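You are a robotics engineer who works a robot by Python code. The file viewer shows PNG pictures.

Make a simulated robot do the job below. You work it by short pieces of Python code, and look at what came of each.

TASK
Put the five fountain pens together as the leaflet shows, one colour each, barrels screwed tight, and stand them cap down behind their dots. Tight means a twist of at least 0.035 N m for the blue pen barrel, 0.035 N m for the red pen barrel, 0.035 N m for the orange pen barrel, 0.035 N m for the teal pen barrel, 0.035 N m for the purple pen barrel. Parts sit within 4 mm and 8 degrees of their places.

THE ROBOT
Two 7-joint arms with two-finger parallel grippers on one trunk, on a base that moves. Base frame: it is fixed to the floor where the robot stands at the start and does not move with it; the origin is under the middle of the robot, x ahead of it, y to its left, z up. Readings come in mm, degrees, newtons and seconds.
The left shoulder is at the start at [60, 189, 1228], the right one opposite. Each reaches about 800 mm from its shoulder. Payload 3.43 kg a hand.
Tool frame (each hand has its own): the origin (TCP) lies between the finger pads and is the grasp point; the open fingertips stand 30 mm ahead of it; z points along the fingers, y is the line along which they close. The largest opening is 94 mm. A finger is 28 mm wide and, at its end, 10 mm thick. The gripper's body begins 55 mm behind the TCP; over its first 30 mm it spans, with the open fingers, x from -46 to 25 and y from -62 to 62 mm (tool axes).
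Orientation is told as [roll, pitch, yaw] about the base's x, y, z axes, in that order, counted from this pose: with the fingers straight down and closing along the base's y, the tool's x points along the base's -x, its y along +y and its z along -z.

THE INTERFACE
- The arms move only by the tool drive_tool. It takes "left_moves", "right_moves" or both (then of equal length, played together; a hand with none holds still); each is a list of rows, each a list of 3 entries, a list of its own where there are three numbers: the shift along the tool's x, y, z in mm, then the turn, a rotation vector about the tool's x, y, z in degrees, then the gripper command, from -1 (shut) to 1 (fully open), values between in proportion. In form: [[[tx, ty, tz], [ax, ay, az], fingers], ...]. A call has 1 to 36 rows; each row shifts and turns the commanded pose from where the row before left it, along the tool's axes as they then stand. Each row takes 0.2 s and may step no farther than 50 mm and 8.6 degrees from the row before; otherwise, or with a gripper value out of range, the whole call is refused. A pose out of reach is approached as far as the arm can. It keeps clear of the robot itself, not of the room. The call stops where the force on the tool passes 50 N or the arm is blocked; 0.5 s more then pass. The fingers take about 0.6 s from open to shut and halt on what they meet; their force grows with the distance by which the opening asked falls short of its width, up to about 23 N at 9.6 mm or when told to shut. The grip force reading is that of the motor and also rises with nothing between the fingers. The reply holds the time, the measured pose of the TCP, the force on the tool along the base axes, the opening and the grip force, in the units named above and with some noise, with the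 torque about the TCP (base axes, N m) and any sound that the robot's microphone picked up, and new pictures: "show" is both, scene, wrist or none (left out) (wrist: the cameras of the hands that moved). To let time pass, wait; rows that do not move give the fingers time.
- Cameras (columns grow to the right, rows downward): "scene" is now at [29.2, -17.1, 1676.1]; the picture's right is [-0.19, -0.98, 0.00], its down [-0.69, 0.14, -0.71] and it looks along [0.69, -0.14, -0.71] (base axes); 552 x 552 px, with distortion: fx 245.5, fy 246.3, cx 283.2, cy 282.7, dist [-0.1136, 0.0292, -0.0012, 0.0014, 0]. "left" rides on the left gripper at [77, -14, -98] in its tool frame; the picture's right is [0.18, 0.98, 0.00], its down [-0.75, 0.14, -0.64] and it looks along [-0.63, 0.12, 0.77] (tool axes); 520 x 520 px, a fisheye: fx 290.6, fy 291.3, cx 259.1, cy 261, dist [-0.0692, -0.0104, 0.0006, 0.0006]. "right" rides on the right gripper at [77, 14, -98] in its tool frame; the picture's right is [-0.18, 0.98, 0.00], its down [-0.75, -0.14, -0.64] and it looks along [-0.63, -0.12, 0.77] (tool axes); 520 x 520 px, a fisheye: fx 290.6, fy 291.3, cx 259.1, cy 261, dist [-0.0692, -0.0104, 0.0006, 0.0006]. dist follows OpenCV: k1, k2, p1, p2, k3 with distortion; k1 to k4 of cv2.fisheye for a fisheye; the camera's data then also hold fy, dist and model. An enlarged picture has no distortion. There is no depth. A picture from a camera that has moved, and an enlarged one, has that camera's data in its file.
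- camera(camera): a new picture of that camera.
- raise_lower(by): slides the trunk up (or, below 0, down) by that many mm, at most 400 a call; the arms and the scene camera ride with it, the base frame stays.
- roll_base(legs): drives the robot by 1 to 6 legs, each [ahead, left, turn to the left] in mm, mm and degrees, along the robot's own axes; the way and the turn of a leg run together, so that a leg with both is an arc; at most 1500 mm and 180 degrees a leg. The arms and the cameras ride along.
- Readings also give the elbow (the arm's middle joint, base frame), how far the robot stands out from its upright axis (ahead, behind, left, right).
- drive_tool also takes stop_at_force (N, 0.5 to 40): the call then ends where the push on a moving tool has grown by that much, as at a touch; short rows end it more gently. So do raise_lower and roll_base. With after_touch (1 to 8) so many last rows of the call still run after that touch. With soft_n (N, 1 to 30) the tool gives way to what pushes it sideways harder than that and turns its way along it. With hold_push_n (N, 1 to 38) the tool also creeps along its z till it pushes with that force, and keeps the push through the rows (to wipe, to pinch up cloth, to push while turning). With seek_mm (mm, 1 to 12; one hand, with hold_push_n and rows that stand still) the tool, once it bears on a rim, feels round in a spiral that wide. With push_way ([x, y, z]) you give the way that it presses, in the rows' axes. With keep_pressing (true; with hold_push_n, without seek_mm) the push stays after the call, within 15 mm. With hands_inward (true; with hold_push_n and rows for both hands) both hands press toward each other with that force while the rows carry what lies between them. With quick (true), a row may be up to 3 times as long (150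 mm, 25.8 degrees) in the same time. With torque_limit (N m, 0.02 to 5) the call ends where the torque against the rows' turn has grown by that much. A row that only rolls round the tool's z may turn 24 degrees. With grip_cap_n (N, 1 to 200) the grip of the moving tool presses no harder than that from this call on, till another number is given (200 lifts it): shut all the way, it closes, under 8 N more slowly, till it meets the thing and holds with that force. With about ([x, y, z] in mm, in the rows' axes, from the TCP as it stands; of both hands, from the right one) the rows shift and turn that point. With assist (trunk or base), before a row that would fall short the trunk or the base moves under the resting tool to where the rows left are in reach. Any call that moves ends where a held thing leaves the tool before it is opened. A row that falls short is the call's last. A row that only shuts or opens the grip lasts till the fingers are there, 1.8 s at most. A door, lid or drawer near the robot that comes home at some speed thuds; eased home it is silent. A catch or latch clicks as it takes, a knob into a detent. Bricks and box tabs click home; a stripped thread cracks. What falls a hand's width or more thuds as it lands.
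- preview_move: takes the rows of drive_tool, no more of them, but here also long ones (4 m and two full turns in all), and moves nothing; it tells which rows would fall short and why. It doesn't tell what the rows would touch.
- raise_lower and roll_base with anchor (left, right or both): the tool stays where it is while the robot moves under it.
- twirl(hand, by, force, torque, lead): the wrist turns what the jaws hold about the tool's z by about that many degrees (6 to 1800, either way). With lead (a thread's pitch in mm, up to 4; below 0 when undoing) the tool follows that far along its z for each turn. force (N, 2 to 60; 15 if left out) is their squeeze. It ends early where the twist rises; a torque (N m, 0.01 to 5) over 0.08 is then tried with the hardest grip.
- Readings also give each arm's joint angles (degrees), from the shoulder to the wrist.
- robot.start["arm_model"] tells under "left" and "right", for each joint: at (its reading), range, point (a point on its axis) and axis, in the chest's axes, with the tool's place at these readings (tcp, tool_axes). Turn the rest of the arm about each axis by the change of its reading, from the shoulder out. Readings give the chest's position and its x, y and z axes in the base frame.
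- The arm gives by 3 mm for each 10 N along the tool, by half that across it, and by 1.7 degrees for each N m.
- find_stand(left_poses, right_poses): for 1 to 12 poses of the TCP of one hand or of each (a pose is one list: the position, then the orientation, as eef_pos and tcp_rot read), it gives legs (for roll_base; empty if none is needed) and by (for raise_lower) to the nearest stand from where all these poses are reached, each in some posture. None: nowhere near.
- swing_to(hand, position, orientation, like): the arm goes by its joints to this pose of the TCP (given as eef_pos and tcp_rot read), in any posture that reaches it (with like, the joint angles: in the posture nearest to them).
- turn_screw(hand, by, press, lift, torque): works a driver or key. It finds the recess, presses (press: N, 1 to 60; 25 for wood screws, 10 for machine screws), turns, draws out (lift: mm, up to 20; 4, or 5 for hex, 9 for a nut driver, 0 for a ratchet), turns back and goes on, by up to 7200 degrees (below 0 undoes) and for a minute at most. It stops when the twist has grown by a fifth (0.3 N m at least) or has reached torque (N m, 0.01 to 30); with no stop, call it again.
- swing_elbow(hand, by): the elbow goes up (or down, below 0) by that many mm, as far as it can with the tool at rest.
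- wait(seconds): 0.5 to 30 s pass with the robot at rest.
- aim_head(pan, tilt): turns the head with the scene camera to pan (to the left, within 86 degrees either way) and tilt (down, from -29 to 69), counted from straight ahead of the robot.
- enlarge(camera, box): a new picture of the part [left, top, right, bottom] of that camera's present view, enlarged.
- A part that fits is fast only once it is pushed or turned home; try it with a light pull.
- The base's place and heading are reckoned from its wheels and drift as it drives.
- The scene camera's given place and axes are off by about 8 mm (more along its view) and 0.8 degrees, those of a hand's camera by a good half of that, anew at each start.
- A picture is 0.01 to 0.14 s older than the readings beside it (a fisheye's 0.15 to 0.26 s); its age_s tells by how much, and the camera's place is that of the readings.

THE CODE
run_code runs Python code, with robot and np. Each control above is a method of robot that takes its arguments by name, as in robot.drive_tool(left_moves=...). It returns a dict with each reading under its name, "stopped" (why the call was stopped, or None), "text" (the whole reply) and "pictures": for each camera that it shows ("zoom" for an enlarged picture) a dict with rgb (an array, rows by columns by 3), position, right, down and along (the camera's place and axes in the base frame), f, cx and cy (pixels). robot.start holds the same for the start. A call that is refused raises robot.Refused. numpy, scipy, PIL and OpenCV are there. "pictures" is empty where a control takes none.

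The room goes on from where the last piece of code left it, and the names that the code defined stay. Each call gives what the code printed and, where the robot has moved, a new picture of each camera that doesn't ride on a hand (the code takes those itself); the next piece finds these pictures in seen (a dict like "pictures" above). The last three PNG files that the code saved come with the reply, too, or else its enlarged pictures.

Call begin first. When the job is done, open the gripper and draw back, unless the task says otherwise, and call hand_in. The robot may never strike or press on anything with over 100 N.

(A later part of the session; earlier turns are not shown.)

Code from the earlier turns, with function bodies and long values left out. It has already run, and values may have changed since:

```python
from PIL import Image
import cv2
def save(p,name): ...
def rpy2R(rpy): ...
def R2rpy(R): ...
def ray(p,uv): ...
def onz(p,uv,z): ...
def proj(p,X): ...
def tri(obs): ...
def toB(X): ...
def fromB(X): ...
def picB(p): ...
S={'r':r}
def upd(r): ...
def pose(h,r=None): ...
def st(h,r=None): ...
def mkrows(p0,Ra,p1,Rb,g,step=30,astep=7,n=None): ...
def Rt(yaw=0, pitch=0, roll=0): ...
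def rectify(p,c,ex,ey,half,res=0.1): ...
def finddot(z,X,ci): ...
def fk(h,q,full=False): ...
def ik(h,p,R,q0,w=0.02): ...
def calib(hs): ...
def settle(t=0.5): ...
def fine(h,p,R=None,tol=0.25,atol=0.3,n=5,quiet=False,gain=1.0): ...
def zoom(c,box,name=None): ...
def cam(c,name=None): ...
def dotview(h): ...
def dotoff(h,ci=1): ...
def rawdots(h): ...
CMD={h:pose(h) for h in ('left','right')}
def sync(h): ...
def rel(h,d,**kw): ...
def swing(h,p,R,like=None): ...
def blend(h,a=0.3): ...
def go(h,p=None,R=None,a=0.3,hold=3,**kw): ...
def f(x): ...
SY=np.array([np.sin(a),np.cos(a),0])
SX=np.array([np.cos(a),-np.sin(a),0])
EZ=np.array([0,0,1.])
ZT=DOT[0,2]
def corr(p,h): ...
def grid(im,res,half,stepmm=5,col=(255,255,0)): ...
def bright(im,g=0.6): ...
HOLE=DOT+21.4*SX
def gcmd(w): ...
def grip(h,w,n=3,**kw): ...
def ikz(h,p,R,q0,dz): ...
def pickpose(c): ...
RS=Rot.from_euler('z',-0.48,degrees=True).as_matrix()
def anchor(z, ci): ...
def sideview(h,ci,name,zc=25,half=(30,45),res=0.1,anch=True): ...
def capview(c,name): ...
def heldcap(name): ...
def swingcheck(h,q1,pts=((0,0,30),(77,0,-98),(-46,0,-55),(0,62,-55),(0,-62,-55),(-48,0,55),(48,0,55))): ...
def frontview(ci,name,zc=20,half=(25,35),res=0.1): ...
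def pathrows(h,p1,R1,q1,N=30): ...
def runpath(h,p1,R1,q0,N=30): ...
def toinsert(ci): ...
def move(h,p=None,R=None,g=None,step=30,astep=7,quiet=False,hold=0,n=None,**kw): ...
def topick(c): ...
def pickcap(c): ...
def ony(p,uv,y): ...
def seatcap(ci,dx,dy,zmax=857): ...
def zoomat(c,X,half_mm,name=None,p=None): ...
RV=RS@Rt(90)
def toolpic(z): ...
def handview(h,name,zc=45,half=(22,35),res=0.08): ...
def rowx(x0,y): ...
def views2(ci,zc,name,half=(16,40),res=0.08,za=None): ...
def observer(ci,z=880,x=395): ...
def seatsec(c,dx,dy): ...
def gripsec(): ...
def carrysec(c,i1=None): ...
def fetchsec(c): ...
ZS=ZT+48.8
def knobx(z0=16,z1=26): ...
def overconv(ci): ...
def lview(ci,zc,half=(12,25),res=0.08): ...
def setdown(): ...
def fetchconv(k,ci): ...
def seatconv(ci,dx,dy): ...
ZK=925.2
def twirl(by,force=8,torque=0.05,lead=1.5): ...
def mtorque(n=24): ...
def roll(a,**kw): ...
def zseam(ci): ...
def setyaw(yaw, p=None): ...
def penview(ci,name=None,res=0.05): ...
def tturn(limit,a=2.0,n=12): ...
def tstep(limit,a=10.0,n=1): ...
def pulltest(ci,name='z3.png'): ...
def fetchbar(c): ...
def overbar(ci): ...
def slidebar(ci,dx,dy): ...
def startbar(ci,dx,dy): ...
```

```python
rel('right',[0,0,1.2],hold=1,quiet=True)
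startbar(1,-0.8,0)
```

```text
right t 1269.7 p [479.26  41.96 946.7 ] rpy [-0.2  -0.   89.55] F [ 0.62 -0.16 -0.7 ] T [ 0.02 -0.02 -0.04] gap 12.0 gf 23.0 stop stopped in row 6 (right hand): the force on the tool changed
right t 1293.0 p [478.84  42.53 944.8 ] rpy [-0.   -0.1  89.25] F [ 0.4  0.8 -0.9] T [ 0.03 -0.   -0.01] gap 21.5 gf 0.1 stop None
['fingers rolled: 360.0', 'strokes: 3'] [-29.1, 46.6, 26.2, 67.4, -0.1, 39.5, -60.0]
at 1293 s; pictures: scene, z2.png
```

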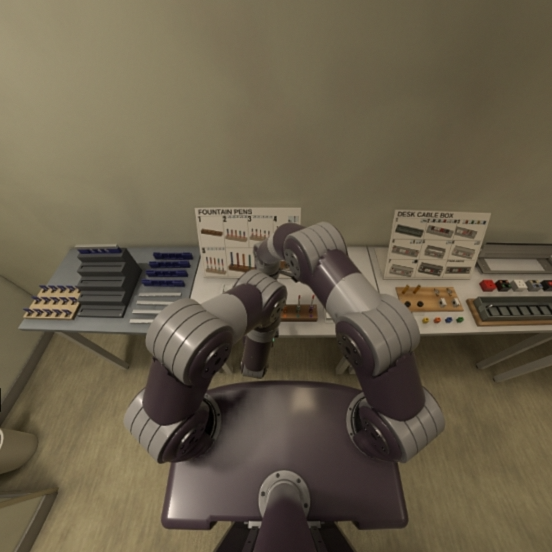

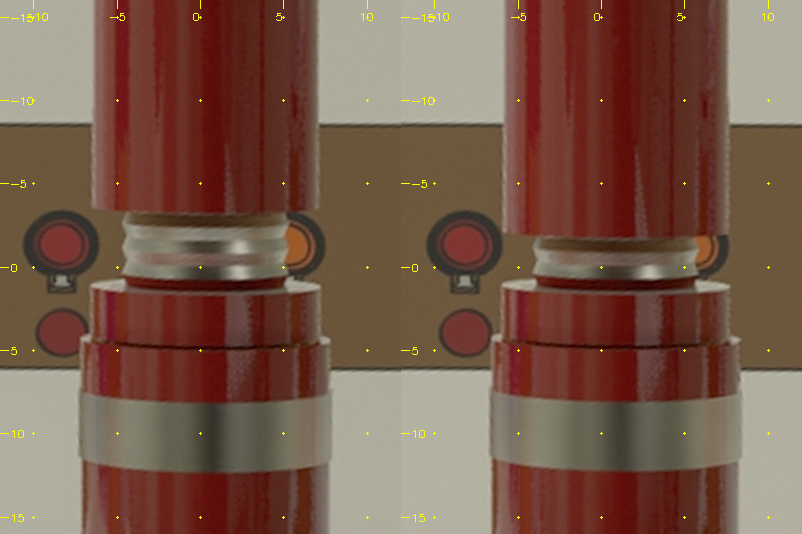

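```python
def finishbar(ci):
    r=twirl(900)
    Image.fromarray(zseam(ci)).save('z2.png')
    if not r['stopped']: print('no stop yet'); return False
    P0=np.array([HOLE[ci][0],HOLE[ci][1],pose('right')[0][2]])
    grip('right',24,n=3); setyaw(90,P0); blend('right',0.6); go('right',P0,RV,a=0,quiet=True)
    grip('right',0,n=7,grip_cap_n=16)
    ok=[]
    for lim in (0.05,0.065):
        settle(1.0); r,d=tstep(lim,5,8); ok.append(bool(r['stopped']))
    pulltest(ci); print('tight',ok); return all(ok)
finishbar(1)
```

```text
right t 1337.5 p [478.68  44.77 943.6 ] rpy [  0.2   -0.1  -83.15] F [ 0.48 -0.14  0.4 ] T [ 0.03  0.01 -0.02] gap 21.5 gf 0.1 stop the twist at the wrist rose to the torque asked for
['fingers rolled: 737.0', 'strokes: 5', 'stopped: the twist at the wrist rose to the torque asked for'] [-29.3, 48.3, 25.4, 67.4, -0.3, 38.7, 112.8]
right t 1338.2 p [478.66  45.13 943.7 ] rpy [  0.1   -0.1  -83.15] F [0.02 0.64 0.4 ] T [ 0.02 -0.02  0.  ] gap 23.9 gf 0.1 stop None
right t 1341.3 p [479.9   41.44 945.  ] rpy [ 0.    0.2  89.65] F [ 0.6 -0.3 -0.3] T [ 0.02 -0.03  0.04] gap 23.9 gf 0.0 stop None
[-28.9, 48.3, 25.3, 67.5, -0.3, 38.8, -60.5]
right t 1344.4 p [478.8   41.25 943.2 ] rpy [ 0.1   0.2  89.15] F [ 0.96 -0.29 -0.3 ] T [-0.03 -0.04  0.01] gap 12.9 gf 13.8 stop None
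limit 0.05 step 5 x 8 turned 6.2 gf 14.1 | stopped in row 3 (right hand): the torque grew by the amount asked; th []
limit 0.065 step 5 x 8 turned 14.2 gf 14.2 | stopped in row 4 (right hand): the torque grew by the amount asked; th []
right t 1349.8 p [481.52  41.77 946.2 ] rpy [ 0.4   0.1  68.75] F [ 0.56  0.42 -0.9 ] T [0.01 0.04 0.  ] gap 12.9 gf 13.7 stop None
right t 1351.3 p [480.7   41.54 943.3 ] rpy [ 0.3   0.2  68.75] F [ 0.28 -0.04  0.5 ] T [-0.01  0.02 -0.04] gap 12.9 gf 13.7 stop stopped in row 5 (right hand): the force on the tool changed
right t 1352.8 p [480.66  41.76 943.4 ] rpy [ 0.5   0.2  68.75] F [ 0.18 -0.24  0.2 ] T [0. 0. 0.] gap 26.8 gf 0.0 stop None
right t 1355.9 p [481.02  42.27 982.4 ] rpy [ 0.    0.3  89.45] F [ 0.14 -0.52  0.1 ] T [-0.01 -0.03 -0.02] gap 26.8 gf 0.1 stop None
[-29.0, 44.0, 24.0, 69.1, -0.3, 43.1, -60.2]
right t 1356.8 p [481.    42.14 982.5 ] rpy [ 0.2  -0.2  89.35] F [ 0.2  0.4 -0.8] T [0.01 0.04 0.  ] gap 26.8 gf 0.0 stop None
tight [True, True]
at 1357 s; pictures: scene, z2.png, z3.png
```

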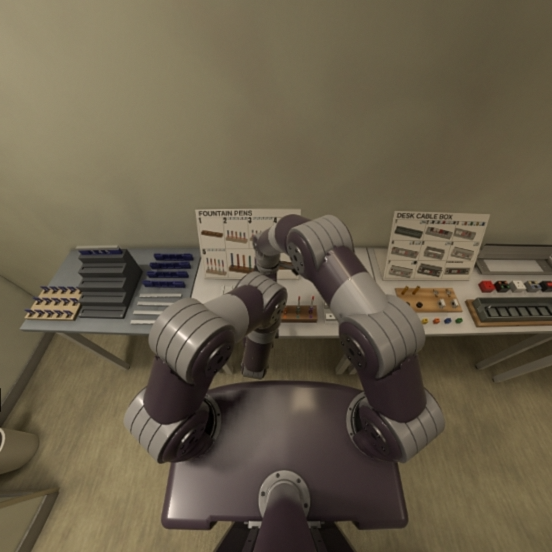

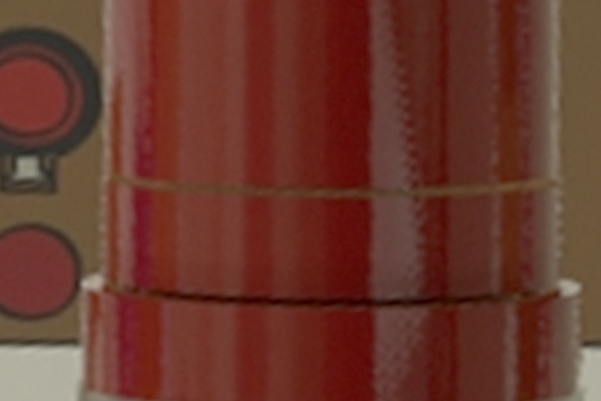

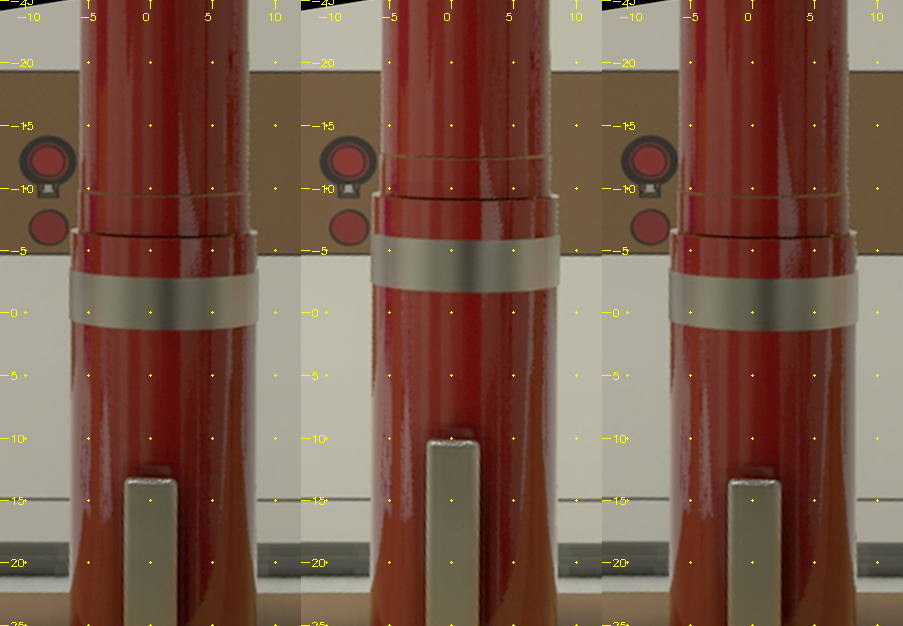

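```python
fetchbar('orange')
```

```text
right t 1367.0 p [ 575.23 -185.39  872.8 ] rpy [ 0.   -0.1  89.55] F [-0.26 -0.32  0.2 ] T [-0.   -0.01 -0.02] gap 26.8 gf 0.0 stop None
right t 1368.2 p [ 575.23 -185.89  872.8 ] rpy [ 0.1  -0.1  89.55] F [ 0.38 -0.84 -0.3 ] T [0.02 0.06 0.  ] gap 12.4 gf 23.3 stop None
right t 1382.6 p [ 479.3   -8.3 1018.3] rpy [ 0.1  -0.1  89.55] F [-0.24 -0.18 -0.2 ] T [-0.02  0.02  0.01] gap 12.4 gf 22.9 stop None
[-23.4, 32.8, 27.0, 75.6, 0.1, 44.5, -66.2]
at 1383 s; pictures: scene, z1.png, z2.png
```

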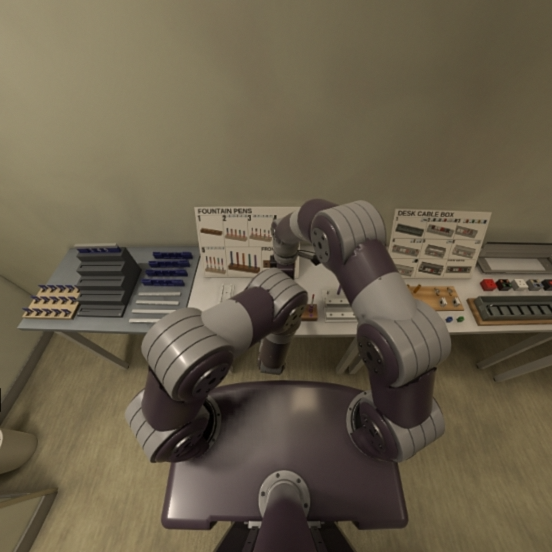

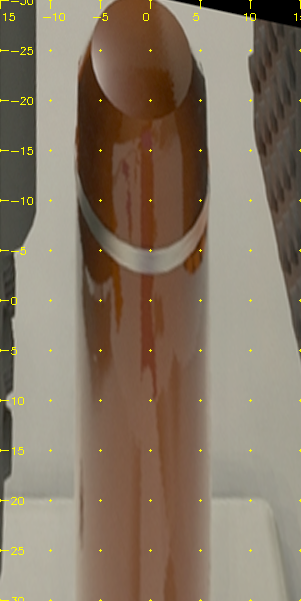

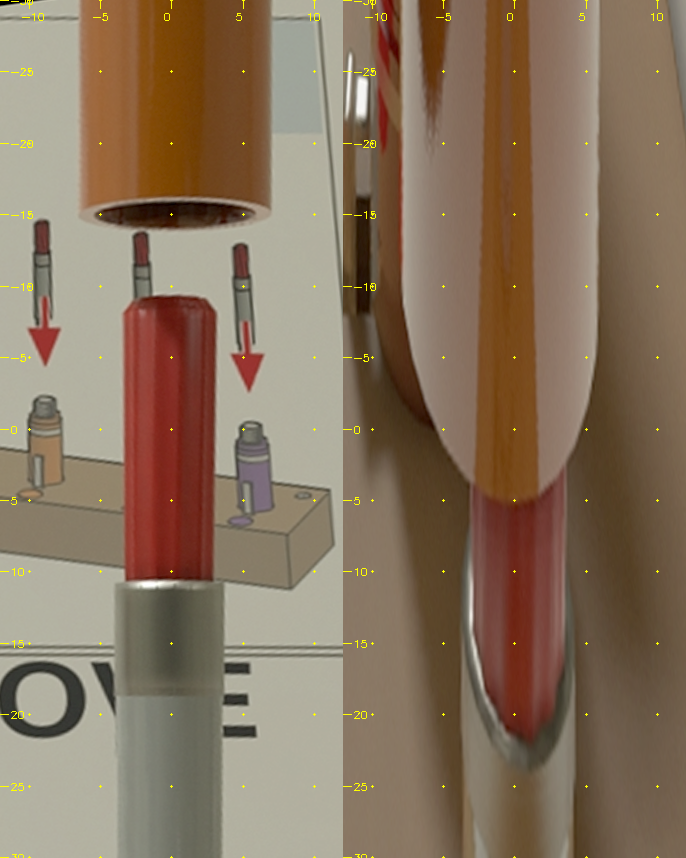

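```python
slidebar(2,1.1,0.3)
```

```text
right t 1387.3 p [480.54  -8.12 952.5 ] rpy [ 0.   -0.1  89.55] F [-0.26  0.18  0.1 ] T [-0.   -0.01  0.  ] gap 12.4 gf 23.1 stop None
at 1388 s; pictures: scene, z2.png
```

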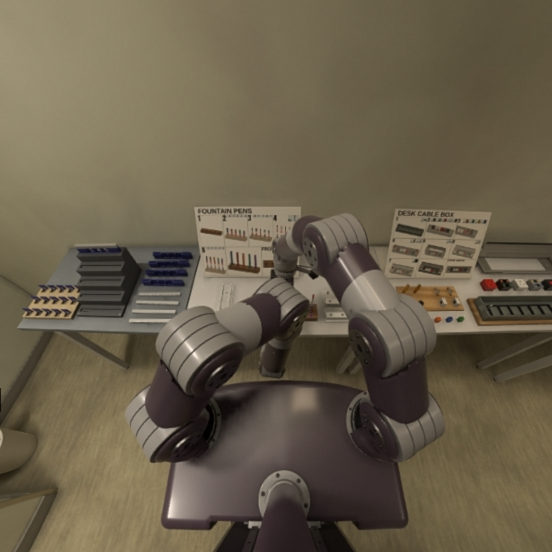

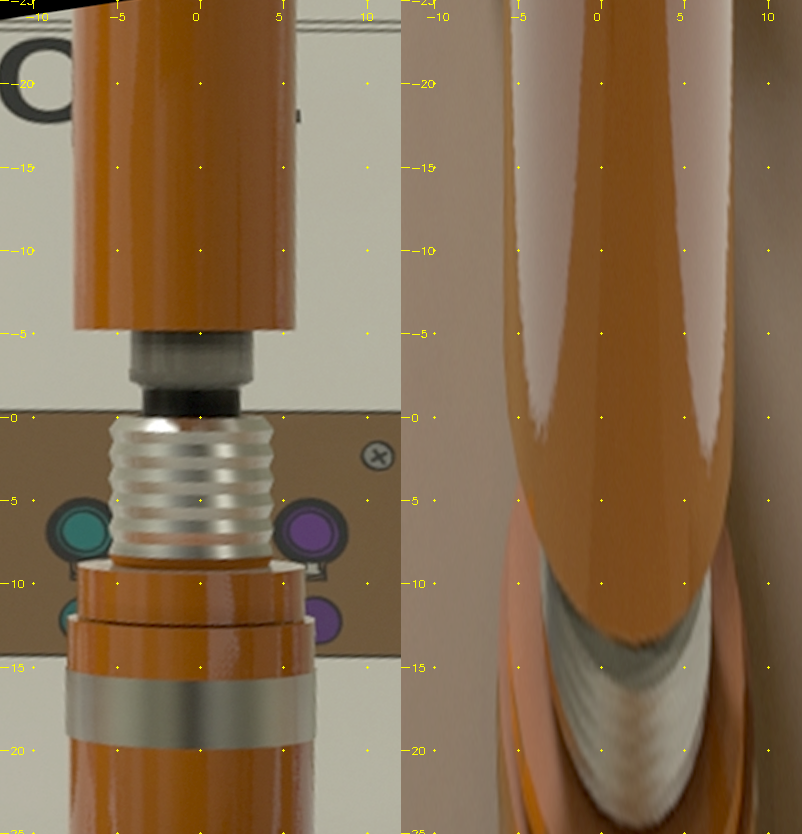

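```python
def startbar(ci,dx,dy,zmax):
    rel('right',[dx,dy,0],hold=2,quiet=True)
    r=go('right',CMD['right'][0]+[0,0,-15],step=1.5,stop_at_force=2.5,a=0)
    ia=lview(ci,ZS-8,half=(12,16),res=0.06)
    if pose('right')[0][2]>zmax:
        print('NOT ON THREAD'); views2(ci,ZS,'z2.png',half=(12,25),res=0.06); return False
    twirl(360)
    ib=lview(ci,ZS-8,half=(12,16),res=0.06)
    Image.fromarray(np.hstack([ia,ib])).save('z2.png'); return True
startbar(2,0,-0.3,945.3)
```

```text
right t 1391.6 p [481.45  -9.69 942.3 ] rpy [ 0.1  -0.1  89.55] F [-0.2  0.1 -0.4] T [0.01 0.02 0.01] gap 12.4 gf 22.8 stop stopped in row 10 (right hand): the force on the tool change
right t 1407.8 p [481.05  -9.49 944.  ] rpy [ -0.3   -0.2  -90.25] F [-0.52 -0.64  0.8 ] T [ 0.01 -0.    0.01] gap 21.7 gf 0.0 stop None
['fingers rolled: 360.0', 'strokes: 3'] [-23.3, 42.4, 29.3, 71.6, -0.4, 37.1, 114.0]
at 1408 s; pictures: scene, z2.png
```

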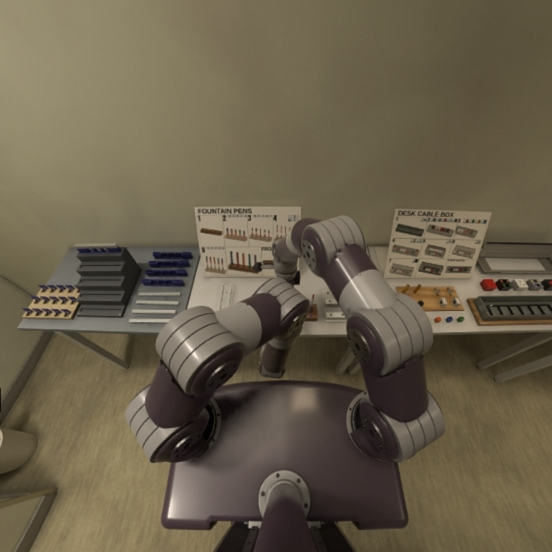

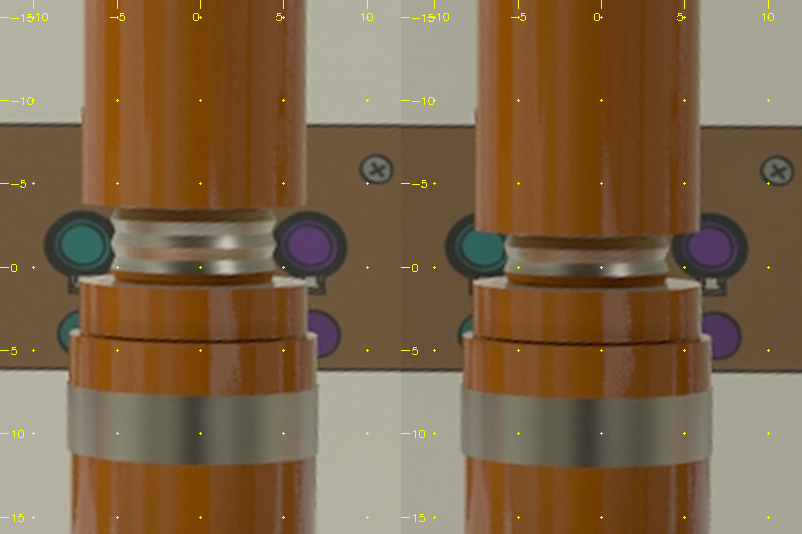

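```python
finishbar(2)
```

```text
right t 1456.6 p [482.47 -10.55 940.4 ] rpy [ -0.9    0.   -66.55] F [ 0.3 -0.4 -0.1] T [ 0.02 -0.01 -0.01] gap 21.7 gf 0.0 stop the twist at the wrist rose to the torque asked for
['fingers rolled: 729.0', 'strokes: 6', 'stopped: the twist at the wrist rose to the torque asked for'] [-23.0, 43.4, 28.1, 71.7, -0.1, 37.6, 89.7]
right t 1457.4 p [482.45 -10.69 940.5 ] rpy [ -1.     0.1  -66.55] F [-0.44 -0.08  0.6 ] T [ 0.   -0.04 -0.02] gap 24.0 gf 0.1 stop None
right t 1460.5 p [478.1   -8.19 940.3 ] rpy [-0.2   0.1  89.75] F [-0.42  0.06 -0.1 ] T [0.02 0.   0.02] gap 24.0 gf 0.0 stop None
[-23.6, 42.3, 28.9, 73.1, -0.3, 35.5, -65.9]
right t 1463.4 p [480.68  -8.14 938.4 ] rpy [ 0.1   0.1  89.35] F [-0.7  0.1  0. ] T [-0.01  0.04  0.01] gap 12.8 gf 14.8 stop None
limit 0.05 step 5 x 8 turned 26.5 gf 14.0 | stopped in row 7 (right hand): the torque grew by the amount asked; th []
limit 0.065 step 5 x 8 turned 40.2 gf 14.4 | no stop []
right t 1472.0 p [480.45  -7.32 944.4 ] rpy [ 0.4  -0.2  22.65] F [-0.28  0.04 -1.  ] T [-0.02 -0.04  0.  ] gap 12.4 gf 14.9 stop None
right t 1473.7 p [480.66  -7.78 940.3 ] rpy [ 0.4  -0.1  22.65] F [0.24 0.18 0.3 ] T [0.   0.05 0.  ] gap 12.4 gf 13.9 stop stopped in row 6 (right hand): the force on the tool changed
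right t 1475.0 p [480.64  -7.92 940.4 ] rpy [ 0.3   0.2  22.65] F [ 0.08  0.06 -0.1 ] T [-0.02  0.01 -0.03] gap 26.4 gf 0.1 stop None
right t 1478.7 p [481.39  -6.75 979.5 ] rpy [-0.1  -0.2  89.55] F [-0.2  0.1  0.5] T [-0.03  0.   -0.02] gap 26.4 gf 0.1 stop None
[-23.4, 38.0, 27.3, 74.7, 0.2, 39.7, -66.2]
right t 1479.6 p [481.41  -6.61 979.6 ] rpy [ 0.    0.3  89.55] F [-0.18 -0.26 -0.4 ] T [ 0.01 -0.03  0.01] gap 26.4 gf 0.1 stop None
tight [True, False]
at 1480 s; pictures: scene, z2.png, z3.png
```

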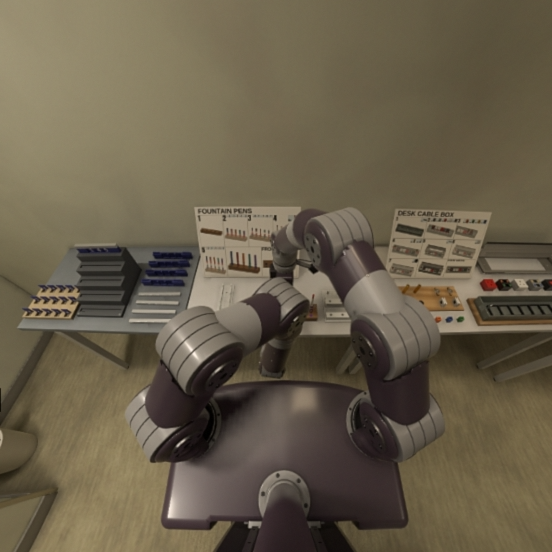

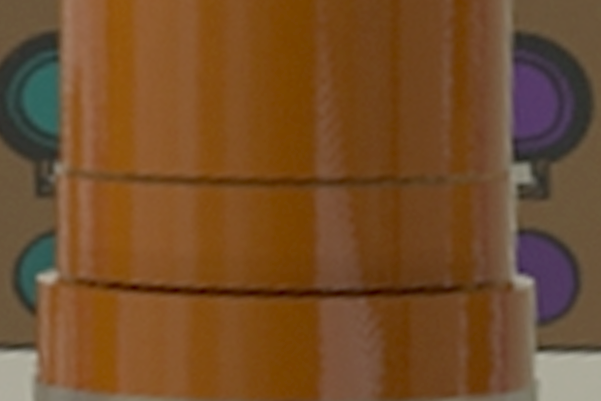

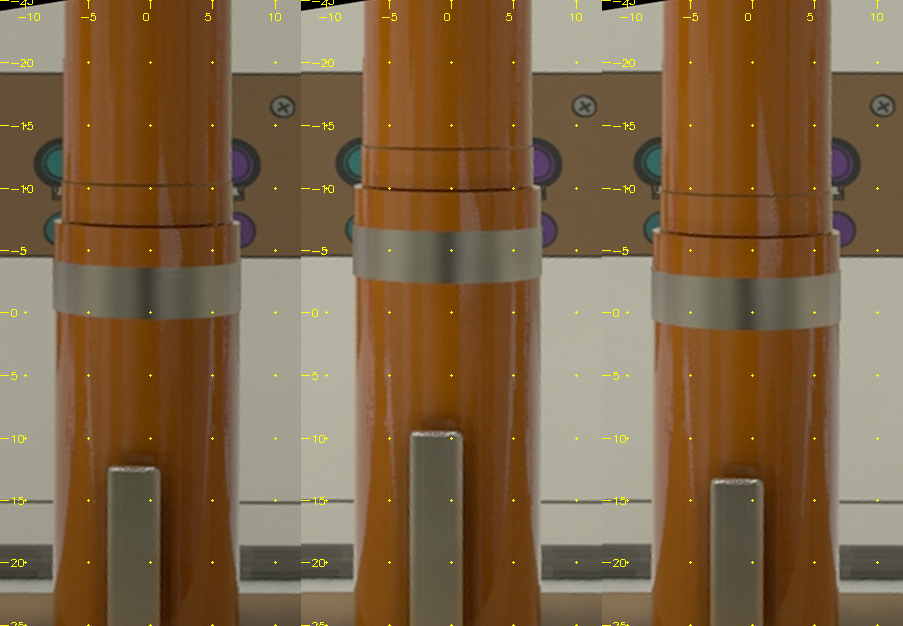

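```python
def knobtop():
    z=zoomat('right',HOLE[3]+[0,0,ZK-ZT],10)
    im,G=rectify(z,HOLE[3]+[0,0,ZK-ZT],SX,SY,6,0.025); return bright(im,0.7)
H=HOLE[3]
go('right',[H[0],H[1],985],RV,quiet=True); go('right',[H[0],H[1],962],RV,step=8)
k0=knobtop(); l0=lview(3,ZK-8,half=(6,10),res=0.025)
Image.fromarray(k0).save('z1.png')
handview('right','z2.png',zc=45,half=(15,30),res=0.1); print(S['r']['right_finger_gap'])
```

```text
right t 1482.0 p [477.7  -58.53 961.4 ] rpy [ 0.   -0.1  89.55] F [-0.09 -1.06  0.7 ] T [-0.01 -0.02 -0.02] gap 26.4 gf 0.0 stop None
26.4
at 1482 s; pictures: scene, z1.png, z2.png
```

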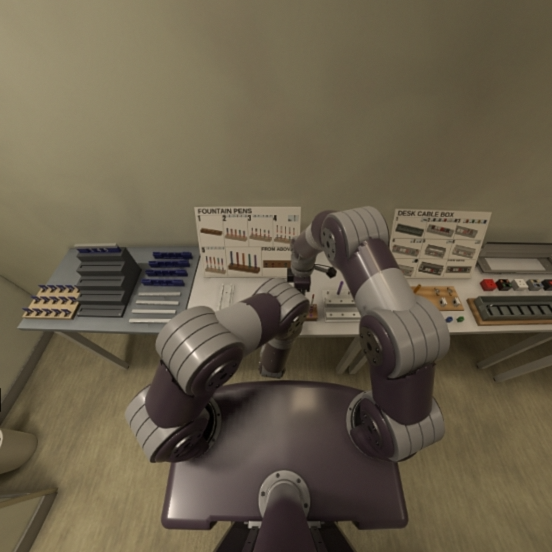

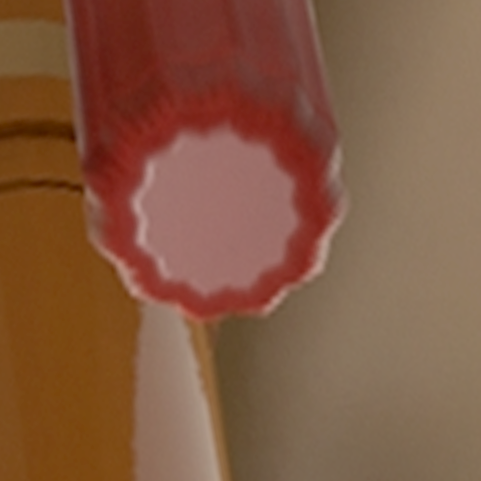

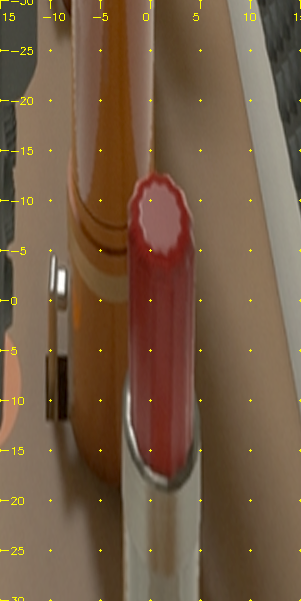

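```python
H=HOLE[4]
def knobtop(ci):
    z=zoomat('right',HOLE[ci]+[0,0,ZK-ZT],10)
    im,G=rectify(z,HOLE[ci]+[0,0,ZK-ZT],SX,SY,5,0.025); return bright(im,0.7)
def flutes(im):
    g=cv2.GaussianBlur(im.astype(np.float32),(0,0),2)
    return im
go('right',[H[0],H[1]+50,985],RV,quiet=True); go('right',[H[0],H[1],985],RV,quiet=True); go('right',[H[0],H[1],962],RV,step=8,a=0.5)
ks=[knobtop(4)]
for n in (5,8):
    r=go('right',[H[0],H[1],882.5],RV,step=5,stop_at_force=3,a=0); assert not r['stopped']
    r=grip('right',0,n=7,grip_cap_n=16); assert 8<r['right_finger_gap']<10.5
    tstep(0.065,2,n); m=mtorque(16); print('rest twist',round(m[0][2],4),round(m[1],4))
    grip('right',26,n=5,grip_cap_n=200)
    p=CMD['right'][0]; go('right',[p[0],p[1],962],step=10,quiet=True,a=0); go('right',[H[0],H[1],962],RV,a=0.5)
    ks.append(knobtop(4))
Image.fromarray(np.hstack(ks)).save('z1.png')
```

```text
right t 1485.3 p [ 478.97 -106.26  963.4 ] rpy [ 0.   -0.1  89.55] F [-0.16 -0.12 -0.1 ] T [-0.01  0.02  0.  ] gap 26.4 gf 0.0 stop None
right t 1489.6 p [ 479.84 -108.1   881.8 ] rpy [-0.1  -0.1  89.55] F [-0.5  0.   0.7] T [-0.01  0.01 -0.05] gap 26.4 gf 0.1 stop None
right t 1491.8 p [ 479.7  -108.58  881.9 ] rpy [ 0.1   0.   89.55] F [-0.48 -0.36  0.2 ] T [-0.02 -0.03  0.  ] gap 8.9 gf 15.8 stop None
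limit 0.065 step 2 x 5 turned 9.7 gf 14.8 | no stop []
rest twist 0.0119 0.0031
right t 1502.8 p [ 480.98 -108.13  882.4 ] rpy [ 0.3   0.3  79.35] F [-0.58  0.44 -0.1 ] T [0.   0.   0.01] gap 25.6 gf 0.0 stop None
right t 1506.2 p [ 480.56 -108.56  961.6 ] rpy [ 0.1   0.2  89.35] F [-0.42  0.06 -0.4 ] T [-0.01 -0.01  0.02] gap 25.6 gf 0.1 stop None
right t 1510.2 p [ 478.22 -108.43  882.1 ] rpy [ 0.1   0.2  89.35] F [-0.3  0.4  0.4] T [ 0.02 -0.03  0.02] gap 25.6 gf 0.1 stop None
right t 1512.4 p [ 478.1  -108.27  882.3 ] rpy [ 0.3   0.2  89.35] F [-0.28 -0.46 -0.7 ] T [-0.05  0.01 -0.01] gap 8.9 gf 15.0 stop None
limit 0.065 step 2 x 8 turned 16.0 gf 14.8 | no stop []
rest twist 0.0088 0.0058
right t 1524.8 p [ 478.69 -106.21  881.9 ] rpy [ 0.3   0.1  73.35] F [-0.3 -0.1 -0.2] T [-0.   -0.01  0.01] gap 25.8 gf 0.0 stop None
right t 1528.4 p [ 478.91 -107.68  960.4 ] rpy [-0.1  -0.1  89.45] F [-0.24  0.32  0.  ] T [-0.02 -0.05  0.02] gap 25.8 gf 0.1 stop None
at 1528 s; pictures: scene, z1.png
```

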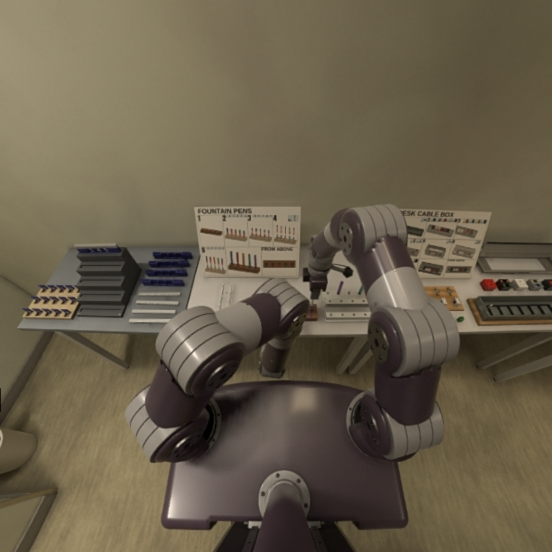

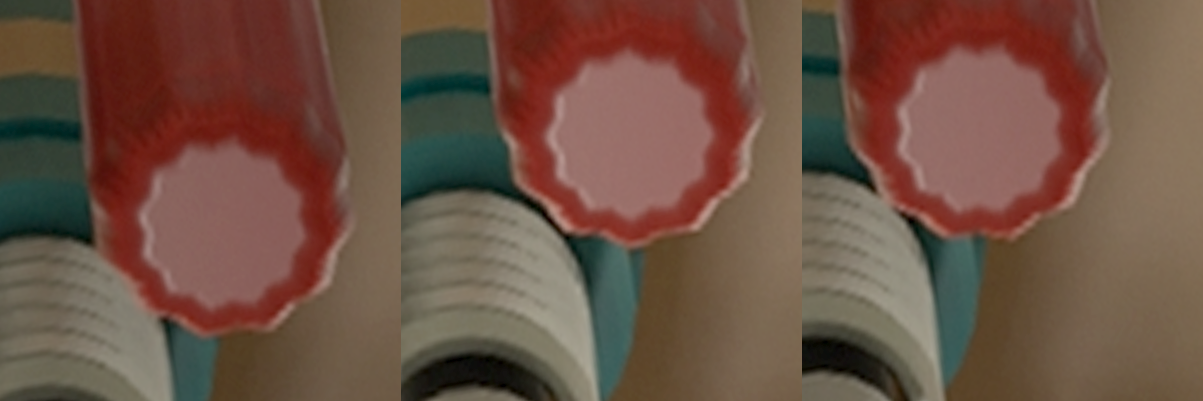

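```python
def phase(im):
    g=cv2.GaussianBlur(im.astype(np.float32),(0,0),2)[...,1]
    M=(g>(np.percentile(g[90:230,170:260],80)-22)).astype(np.uint8); n,lab,stt,cen=cv2.connectedComponentsWithStats(M)
    k=[i for i in range(1,n) if 12000<stt[i,4]<30000 and abs(stt[i,2]-stt[i,3])<25][0]
    cs=max(cv2.findContours((lab==k).astype(np.uint8),cv2.RETR_EXTERNAL,cv2.CHAIN_APPROX_NONE)[0],key=len)[:,0]-cen[k]
    th=np.arctan2(cs[:,1],cs[:,0]); rr=np.hypot(*cs.T); c=((rr-rr.mean())*np.exp(12j*th)).mean(); return np.degrees(np.angle(c))/12,abs(c)
for k in ks:
    try: print(phase(k))
    except Exception as e: print('phase fail',e)
go('right',[H[0],H[1],990],RV,quiet=True)
H=HOLE[2]
go('right',[H[0],H[1],990],RV,quiet=True); go('right',[H[0],H[1],970],RV,quiet=True,step=10)
setyaw(150); go('right',[H[0],H[1],941],step=5,stop_at_force=3,a=0.3)
grip('right',0,n=5,grip_cap_n=200)
r=upd(robot.drive_tool(right_moves=[[[0,0,0],[0,0,0],-1]]*6+[[[0,0,0],[0,0,2],-1]]*10,hold_push_n=12,keep_pressing=True)); st('right'); print(r['text'].split('\n')[-1])
m=mtorque(24); print('rest twist pressing',round(m[0][2],4),round(m[1],4),m[2]); st('right')
```

```text
(np.float64(7.920836082646161), np.float64(1.5296109958526454))
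(np.float64(-1.052459562616898), np.float64(1.474467830503566))
(np.float64(-14.87598628300755), np.float64(1.5170509102879803))
right t 1534.2 p [480.47  -6.68 969.9 ] rpy [  0.3    0.   149.65] F [ 1.06 -0.09  0.4 ] T [ 0.05 -0.03  0.  ] gap 25.8 gf 0.0 stop None
[-23.6, 39.4, 27.4, 74.0, -0.3, 39.5, -125.9]
right t 1536.2 p [480.83  -6.16 941.4 ] rpy [  0.4   -0.1  149.85] F [ 0.6  0.2 -0.2] T [ 0.01 -0.    0.  ] gap 25.8 gf 0.0 stop None
right t 1537.6 p [480.97  -6.69 941.4 ] rpy [  0.    -0.3  149.75] F [-0.72 -0.04  0.9 ] T [-0.09 -0.01  0.02] gap 12.8 gf 23.0 stop None
right t 1541.3 p [480.21  -7.   939.7 ] rpy [  0.1    0.1  129.65] F [-1.15 -0.97 11.  ] T [-0.22  0.13  0.03] gap 12.8 gf 23.4 stop None
head pan, tilt: [0.0, 55.0]
rest twist pressing 0.0117 0.0043 [-0.19 -1.03 11.2 ]
right t 1553.5 p [480.25  -6.72 939.7 ] rpy [  0.1    0.2  129.65] F [-0.01 -2.   11.9 ] T [-0.09  0.07 -0.01] gap 12.8 gf 23.1 stop None
at 1554 s; pictures: scene
```

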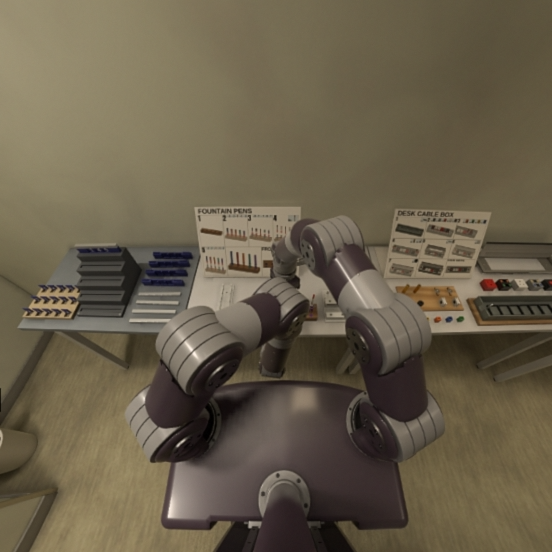

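```python
sync('right')
grip('right',24,n=5); sync('right')
P0=np.array([H[0],H[1],941.0])
setyaw(-30,P0); blend('right',0.6); go('right',P0,RS@Rt(-30),a=0,quiet=True)
s0=zseam(2)
grip('right',0,n=7,grip_cap_n=20)
for a,lim in ((-2,0.02),(-3,0.03),(-4,0.035),(-5,0.04)):
    settle(1.0); r,d=tstep(lim,a,8)
    if not r['stopped']: break
m=mtorque(16); print('rest',round(m[0][2],4),round(m[1],4))
s1=zseam(2); Image.fromarray(np.vstack([s0,s1])).save('z2.png'); print(S['r']['right_joint angles'])
```

```text
right t 1555.0 p [479.26  -8.08 935.5 ] rpy [  0.2    0.2  129.65] F [-0.5  0.5 -0.4] T [ 0.    0.01 -0.02] gap 23.5 gf 0.0 stop None
right t 1557.8 p [481.29  -7.45 939.4 ] rpy [  0.6    0.2  -30.45] F [ 0.7 -0.6  0. ] T [ 0.    0.01 -0.04] gap 23.5 gf 0.0 stop None
[-23.4, 42.6, 28.7, 72.8, 0.6, 35.6, 53.4]
right t 1560.7 p [479.02  -7.75 942.1 ] rpy [  0.     0.1  -30.55] F [ 0.04 -0.22 -0.7 ] T [ 0.02 -0.01 -0.02] gap 12.4 gf 16.7 stop None
limit 0.02 step -2 x 8 turned -15.7 gf 17.7 | no stop []
rest -0.0006 0.0043
[-23.6, 42.6, 28.4, 72.6, 0.1, 36.5, 38.5]
at 1572 s; pictures: scene, z2.png
```

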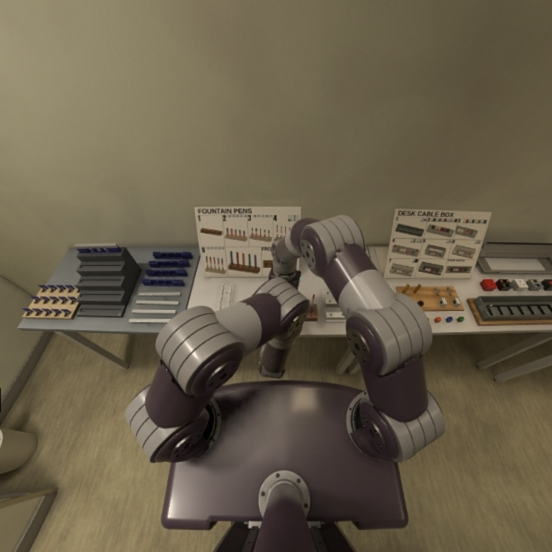

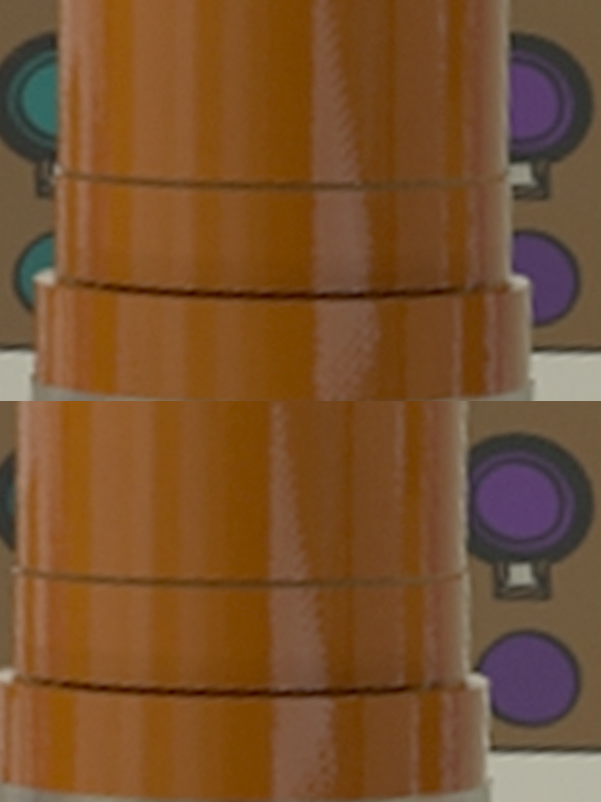

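```python
ia=lview(2,ZT+22,half=(12,26),res=0.06)
for a,lim in ((-2,0.02),(-3,0.03),(-4,0.035),(-5,0.04)):
    settle(1.0); r,d=tstep(lim,a,8)
    m=mtorque(16); print('rest',round(m[0][2],4),round(m[1],4))
    if not r['stopped']: break
ib=lview(2,ZT+22,half=(12,26),res=0.06); Image.fromarray(np.hstack([ia,ib])).save('z1.png')
s1=zseam(2); Image.fromarray(np.vstack([s0,s1])).save('z2.png'); print(S['r']['right_joint angles'])
```

```text
limit 0.02 step -2 x 8 turned -2.8 gf 16.4 | stopped in row 3 (right hand): the torque grew by the amount asked; th []
rest -0.0081 0.0027
limit 0.03 step -3 x 8 turned -4.9 gf 17.0 | stopped in row 3 (right hand): the torque grew by the amount asked; th []
rest -0.0044 0.005
limit 0.035 step -4 x 8 turned -6.5 gf 16.4 | stopped in row 3 (right hand): the torque grew by the amount asked; th []
rest -0.0013 0.0057
limit 0.04 step -5 x 8 turned -5.7 gf 16.8 | stopped in row 3 (right hand): the torque grew by the amount asked; th []
rest 0.0006 0.0026
[-23.4, 43.0, 28.1, 72.2, 0.7, 37.3, 17.9]
at 1613 s; pictures: scene, z1.png, z2.png
```

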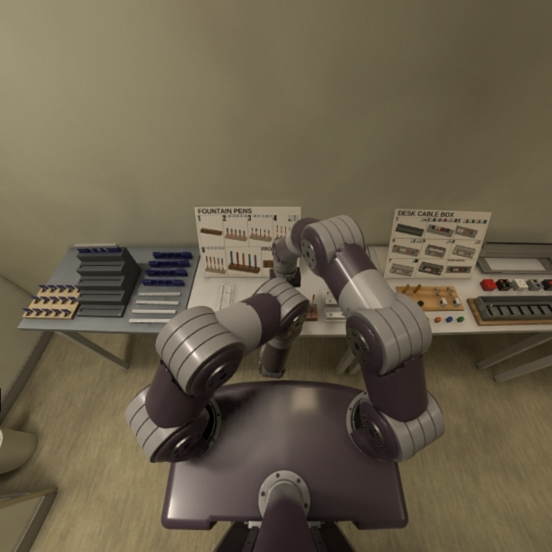

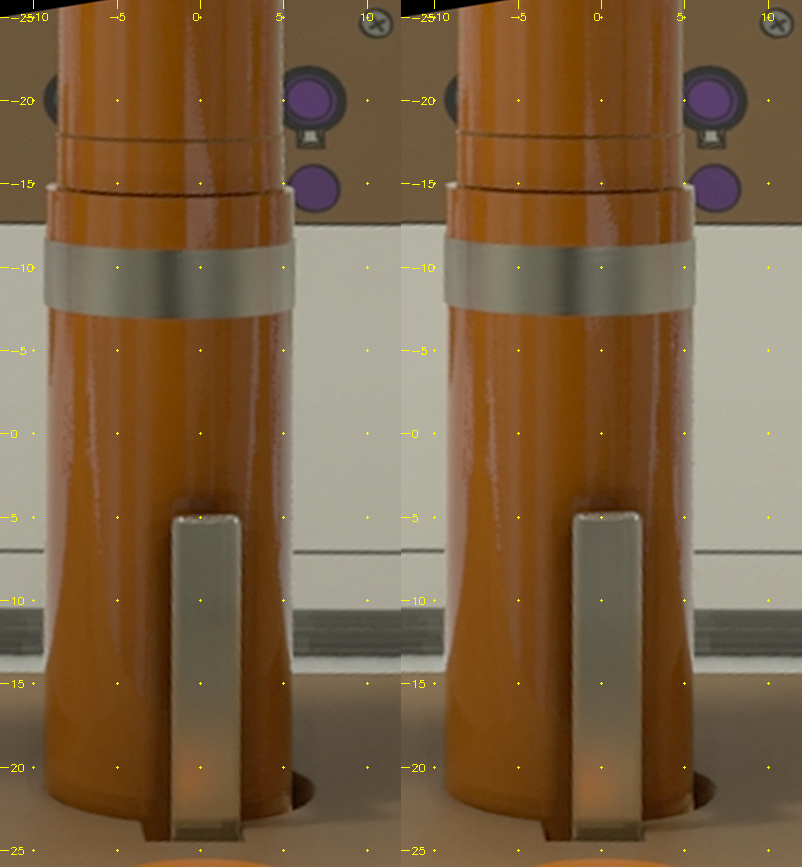

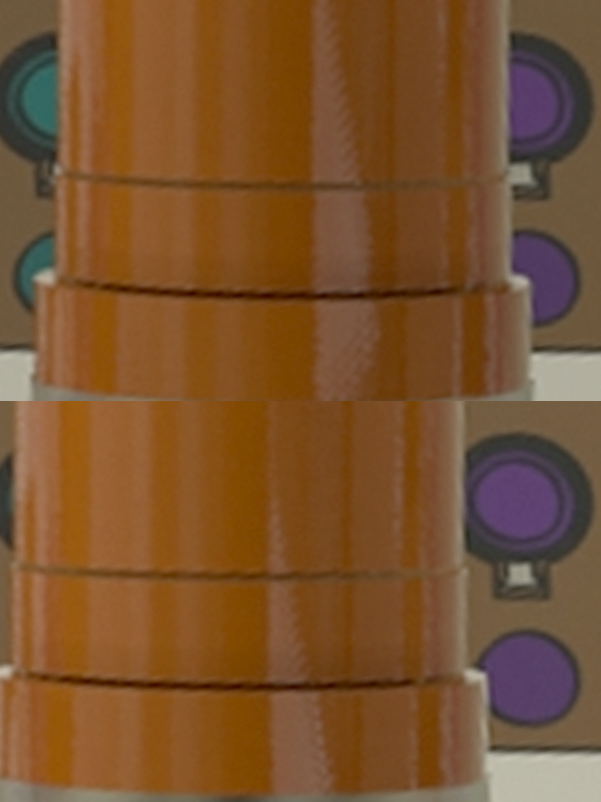

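```python
r,d=tstep(0.06,-3,34)
s1=zseam(2)
m=mtorque(16); print('rest',round(m[0][2],4),round(m[1],4))
settle(1.0); r,d=tstep(0.04,-5,4)
Image.fromarray(np.vstack([s0,s1])).save('z2.png'); print(S['r']['right_joint angles'])
```

```text
limit 0.06 step -3 x 34 turned -101.9 gf 17.1 | no stop []
rest -0.0131 0.0062
limit 0.04 step -5 x 4 turned -5.7 gf 17.4 | stopped in row 3 (right hand): the torque grew by the amount asked; th []
[-23.4, 43.0, 28.3, 72.0, 0.4, 37.4, -89.5]
at 1635 s; pictures: scene, z2.png
```

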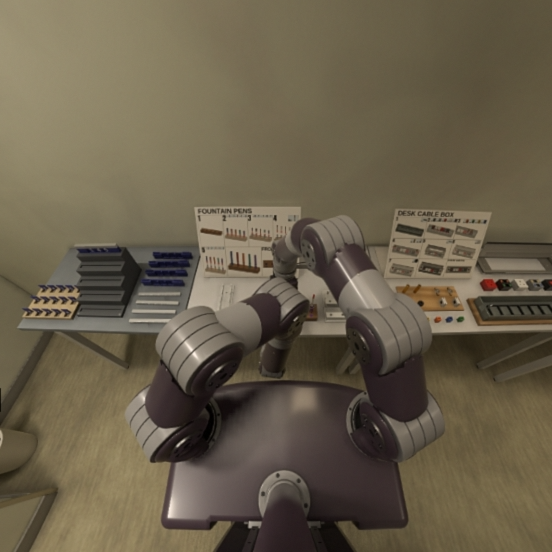

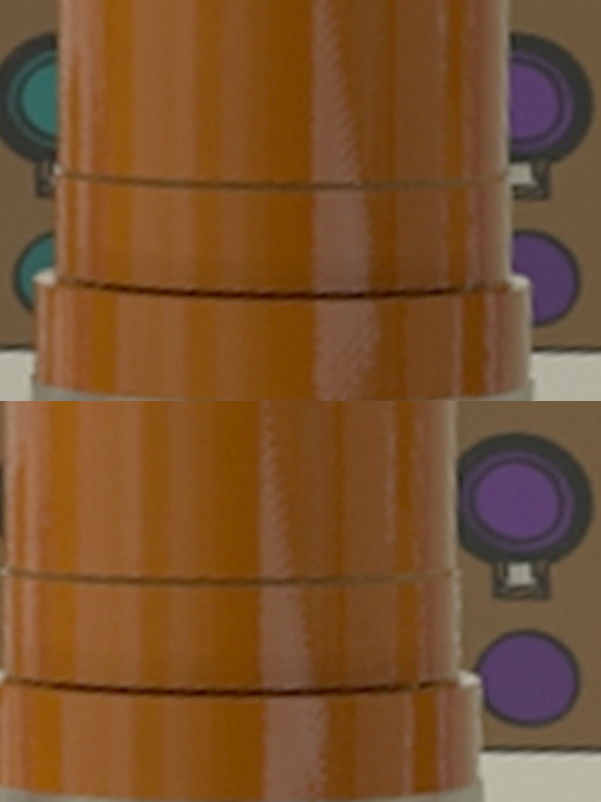

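```python
def clipview(ci):
    c=HOLE[ci]+[0,0,12]; z=zoomat('left',c,16)
    a,G=rectify(z,c+[0,0,13],-SY,-EZ,(11,3),0.04)
    b,G=rectify(z,c-10.3*SX,-SY,-EZ,(11,14),0.04)
    return np.vstack([grid(bright(a,0.7),0.04,(11,3),2),grid(bright(b,0.7),0.04,(11,14),2)])
for lim in (0.06,0.065):
    settle(1.0); r,d=tstep(lim,8,8)
i0=clipview(2)
roll(-3.5); roll(-3.5); settle()
i1=clipview(2)
Image.fromarray(np.hstack([i0,i1])).save('z1.png'); st('right')
```

```text
limit 0.06 step 8 x 8 turned 26.1 gf 17.1 | stopped in row 5 (right hand): the torque grew by the amount asked; th []
limit 0.065 step 8 x 8 turned 7.9 gf 16.5 | stopped in row 3 (right hand): the torque grew by the amount asked; th []
right t 1640.8 p [480.96  -7.69 942.2 ] rpy [ 0.8   0.1  85.15] F [-0.46 -0.72 -0.3 ] T [ 0.04 -0.02  0.03] gap 12.3 gf 17.2 stop None
at 1641 s; pictures: scene, z1.png
```

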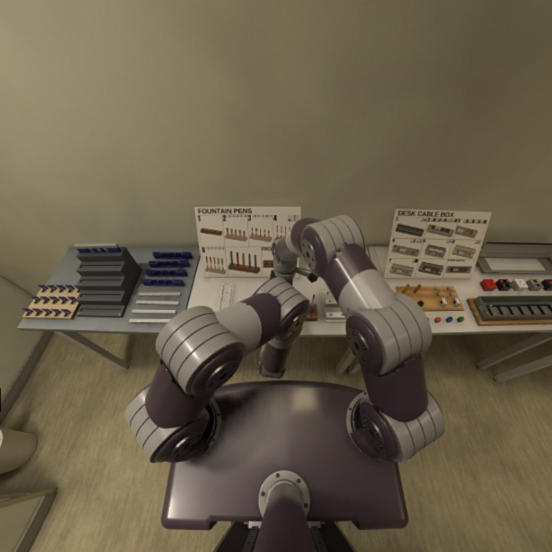

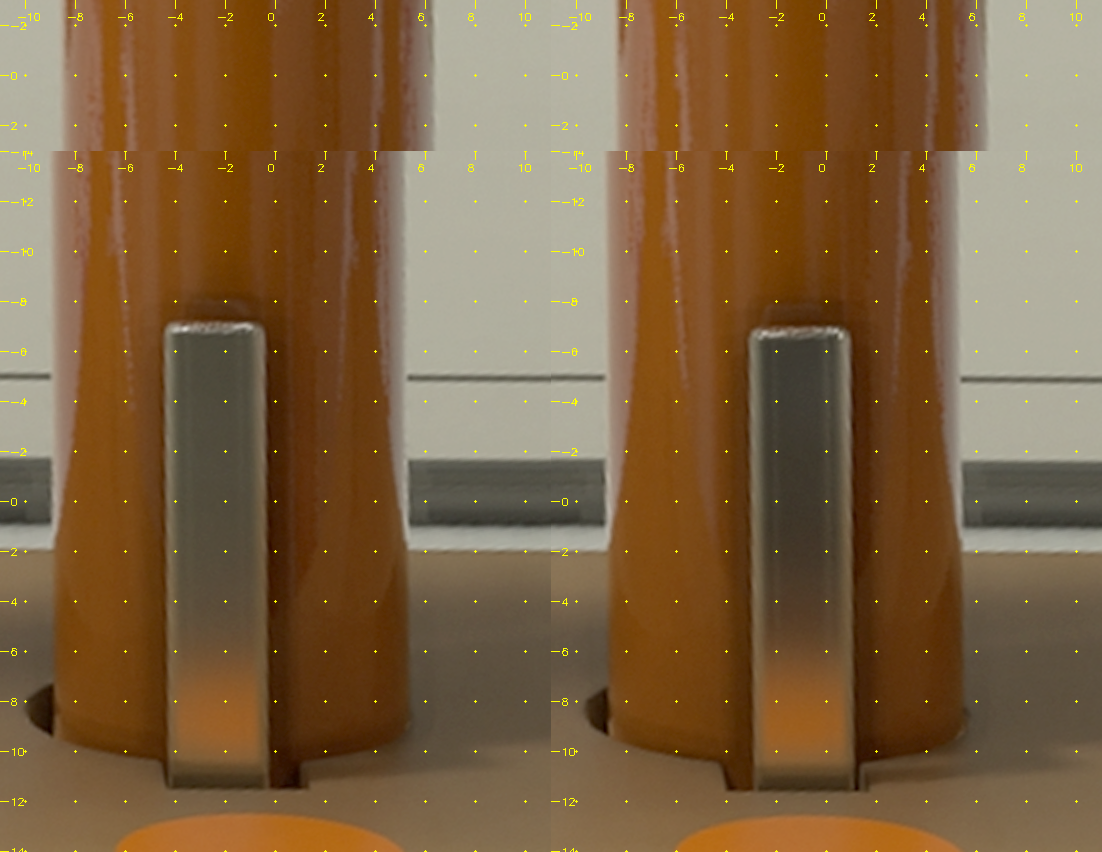

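```python
def release():
    grip('right',26,n=5,grip_cap_n=200)
    p=CMD['right'][0]; go('right',[p[0],p[1],985],step=10,a=0.5,quiet=True)
    setyaw(90); blend('right',0.6); go('right',None,RV,a=0.5,quiet=True)
release()
fetchbar('teal')
```

```text
right t 1642.2 p [481.02  -7.77 942.3 ] rpy [ 0.9   0.1  85.75] F [-0.14  0.02 -0.1 ] T [-0.   -0.01  0.03] gap 26.6 gf 0.1 stop None
right t 1645.3 p [481.87  -7.39 985.7 ] rpy [ 0.3  -0.   89.25] F [ 0.3 -0.4  0.7] T [-0.01 -0.03 -0.02] gap 26.6 gf 0.1 stop None
[-23.4, 37.5, 26.9, 74.6, 0.1, 41.3, -65.8]
right t 1656.3 p [ 572.46 -321.02  874.9 ] rpy [ 0.1   0.   89.55] F [0.2 0.4 0.3] T [-0.01  0.01 -0.02] gap 26.6 gf 0.1 stop None
right t 1657.5 p [ 572.54 -320.96  874.8 ] rpy [ 0.1   0.   89.55] F [-0.9  -0.79  1.  ] T [ 0.06 -0.02  0.  ] gap 12.3 gf 22.8 stop None
right t 1671.8 p [ 480.29  -55.98 1019.2 ] rpy [ 0.1   0.   89.55] F [-0.13  1.02 -0.8 ] T [-0.01 -0.04 -0.03] gap 12.3 gf 23.1 stop None
[-17.7, 30.1, 27.7, 80.2, -0.1, 41.9, -71.7]
at 1672 s; pictures: scene, z1.png, z2.png
```

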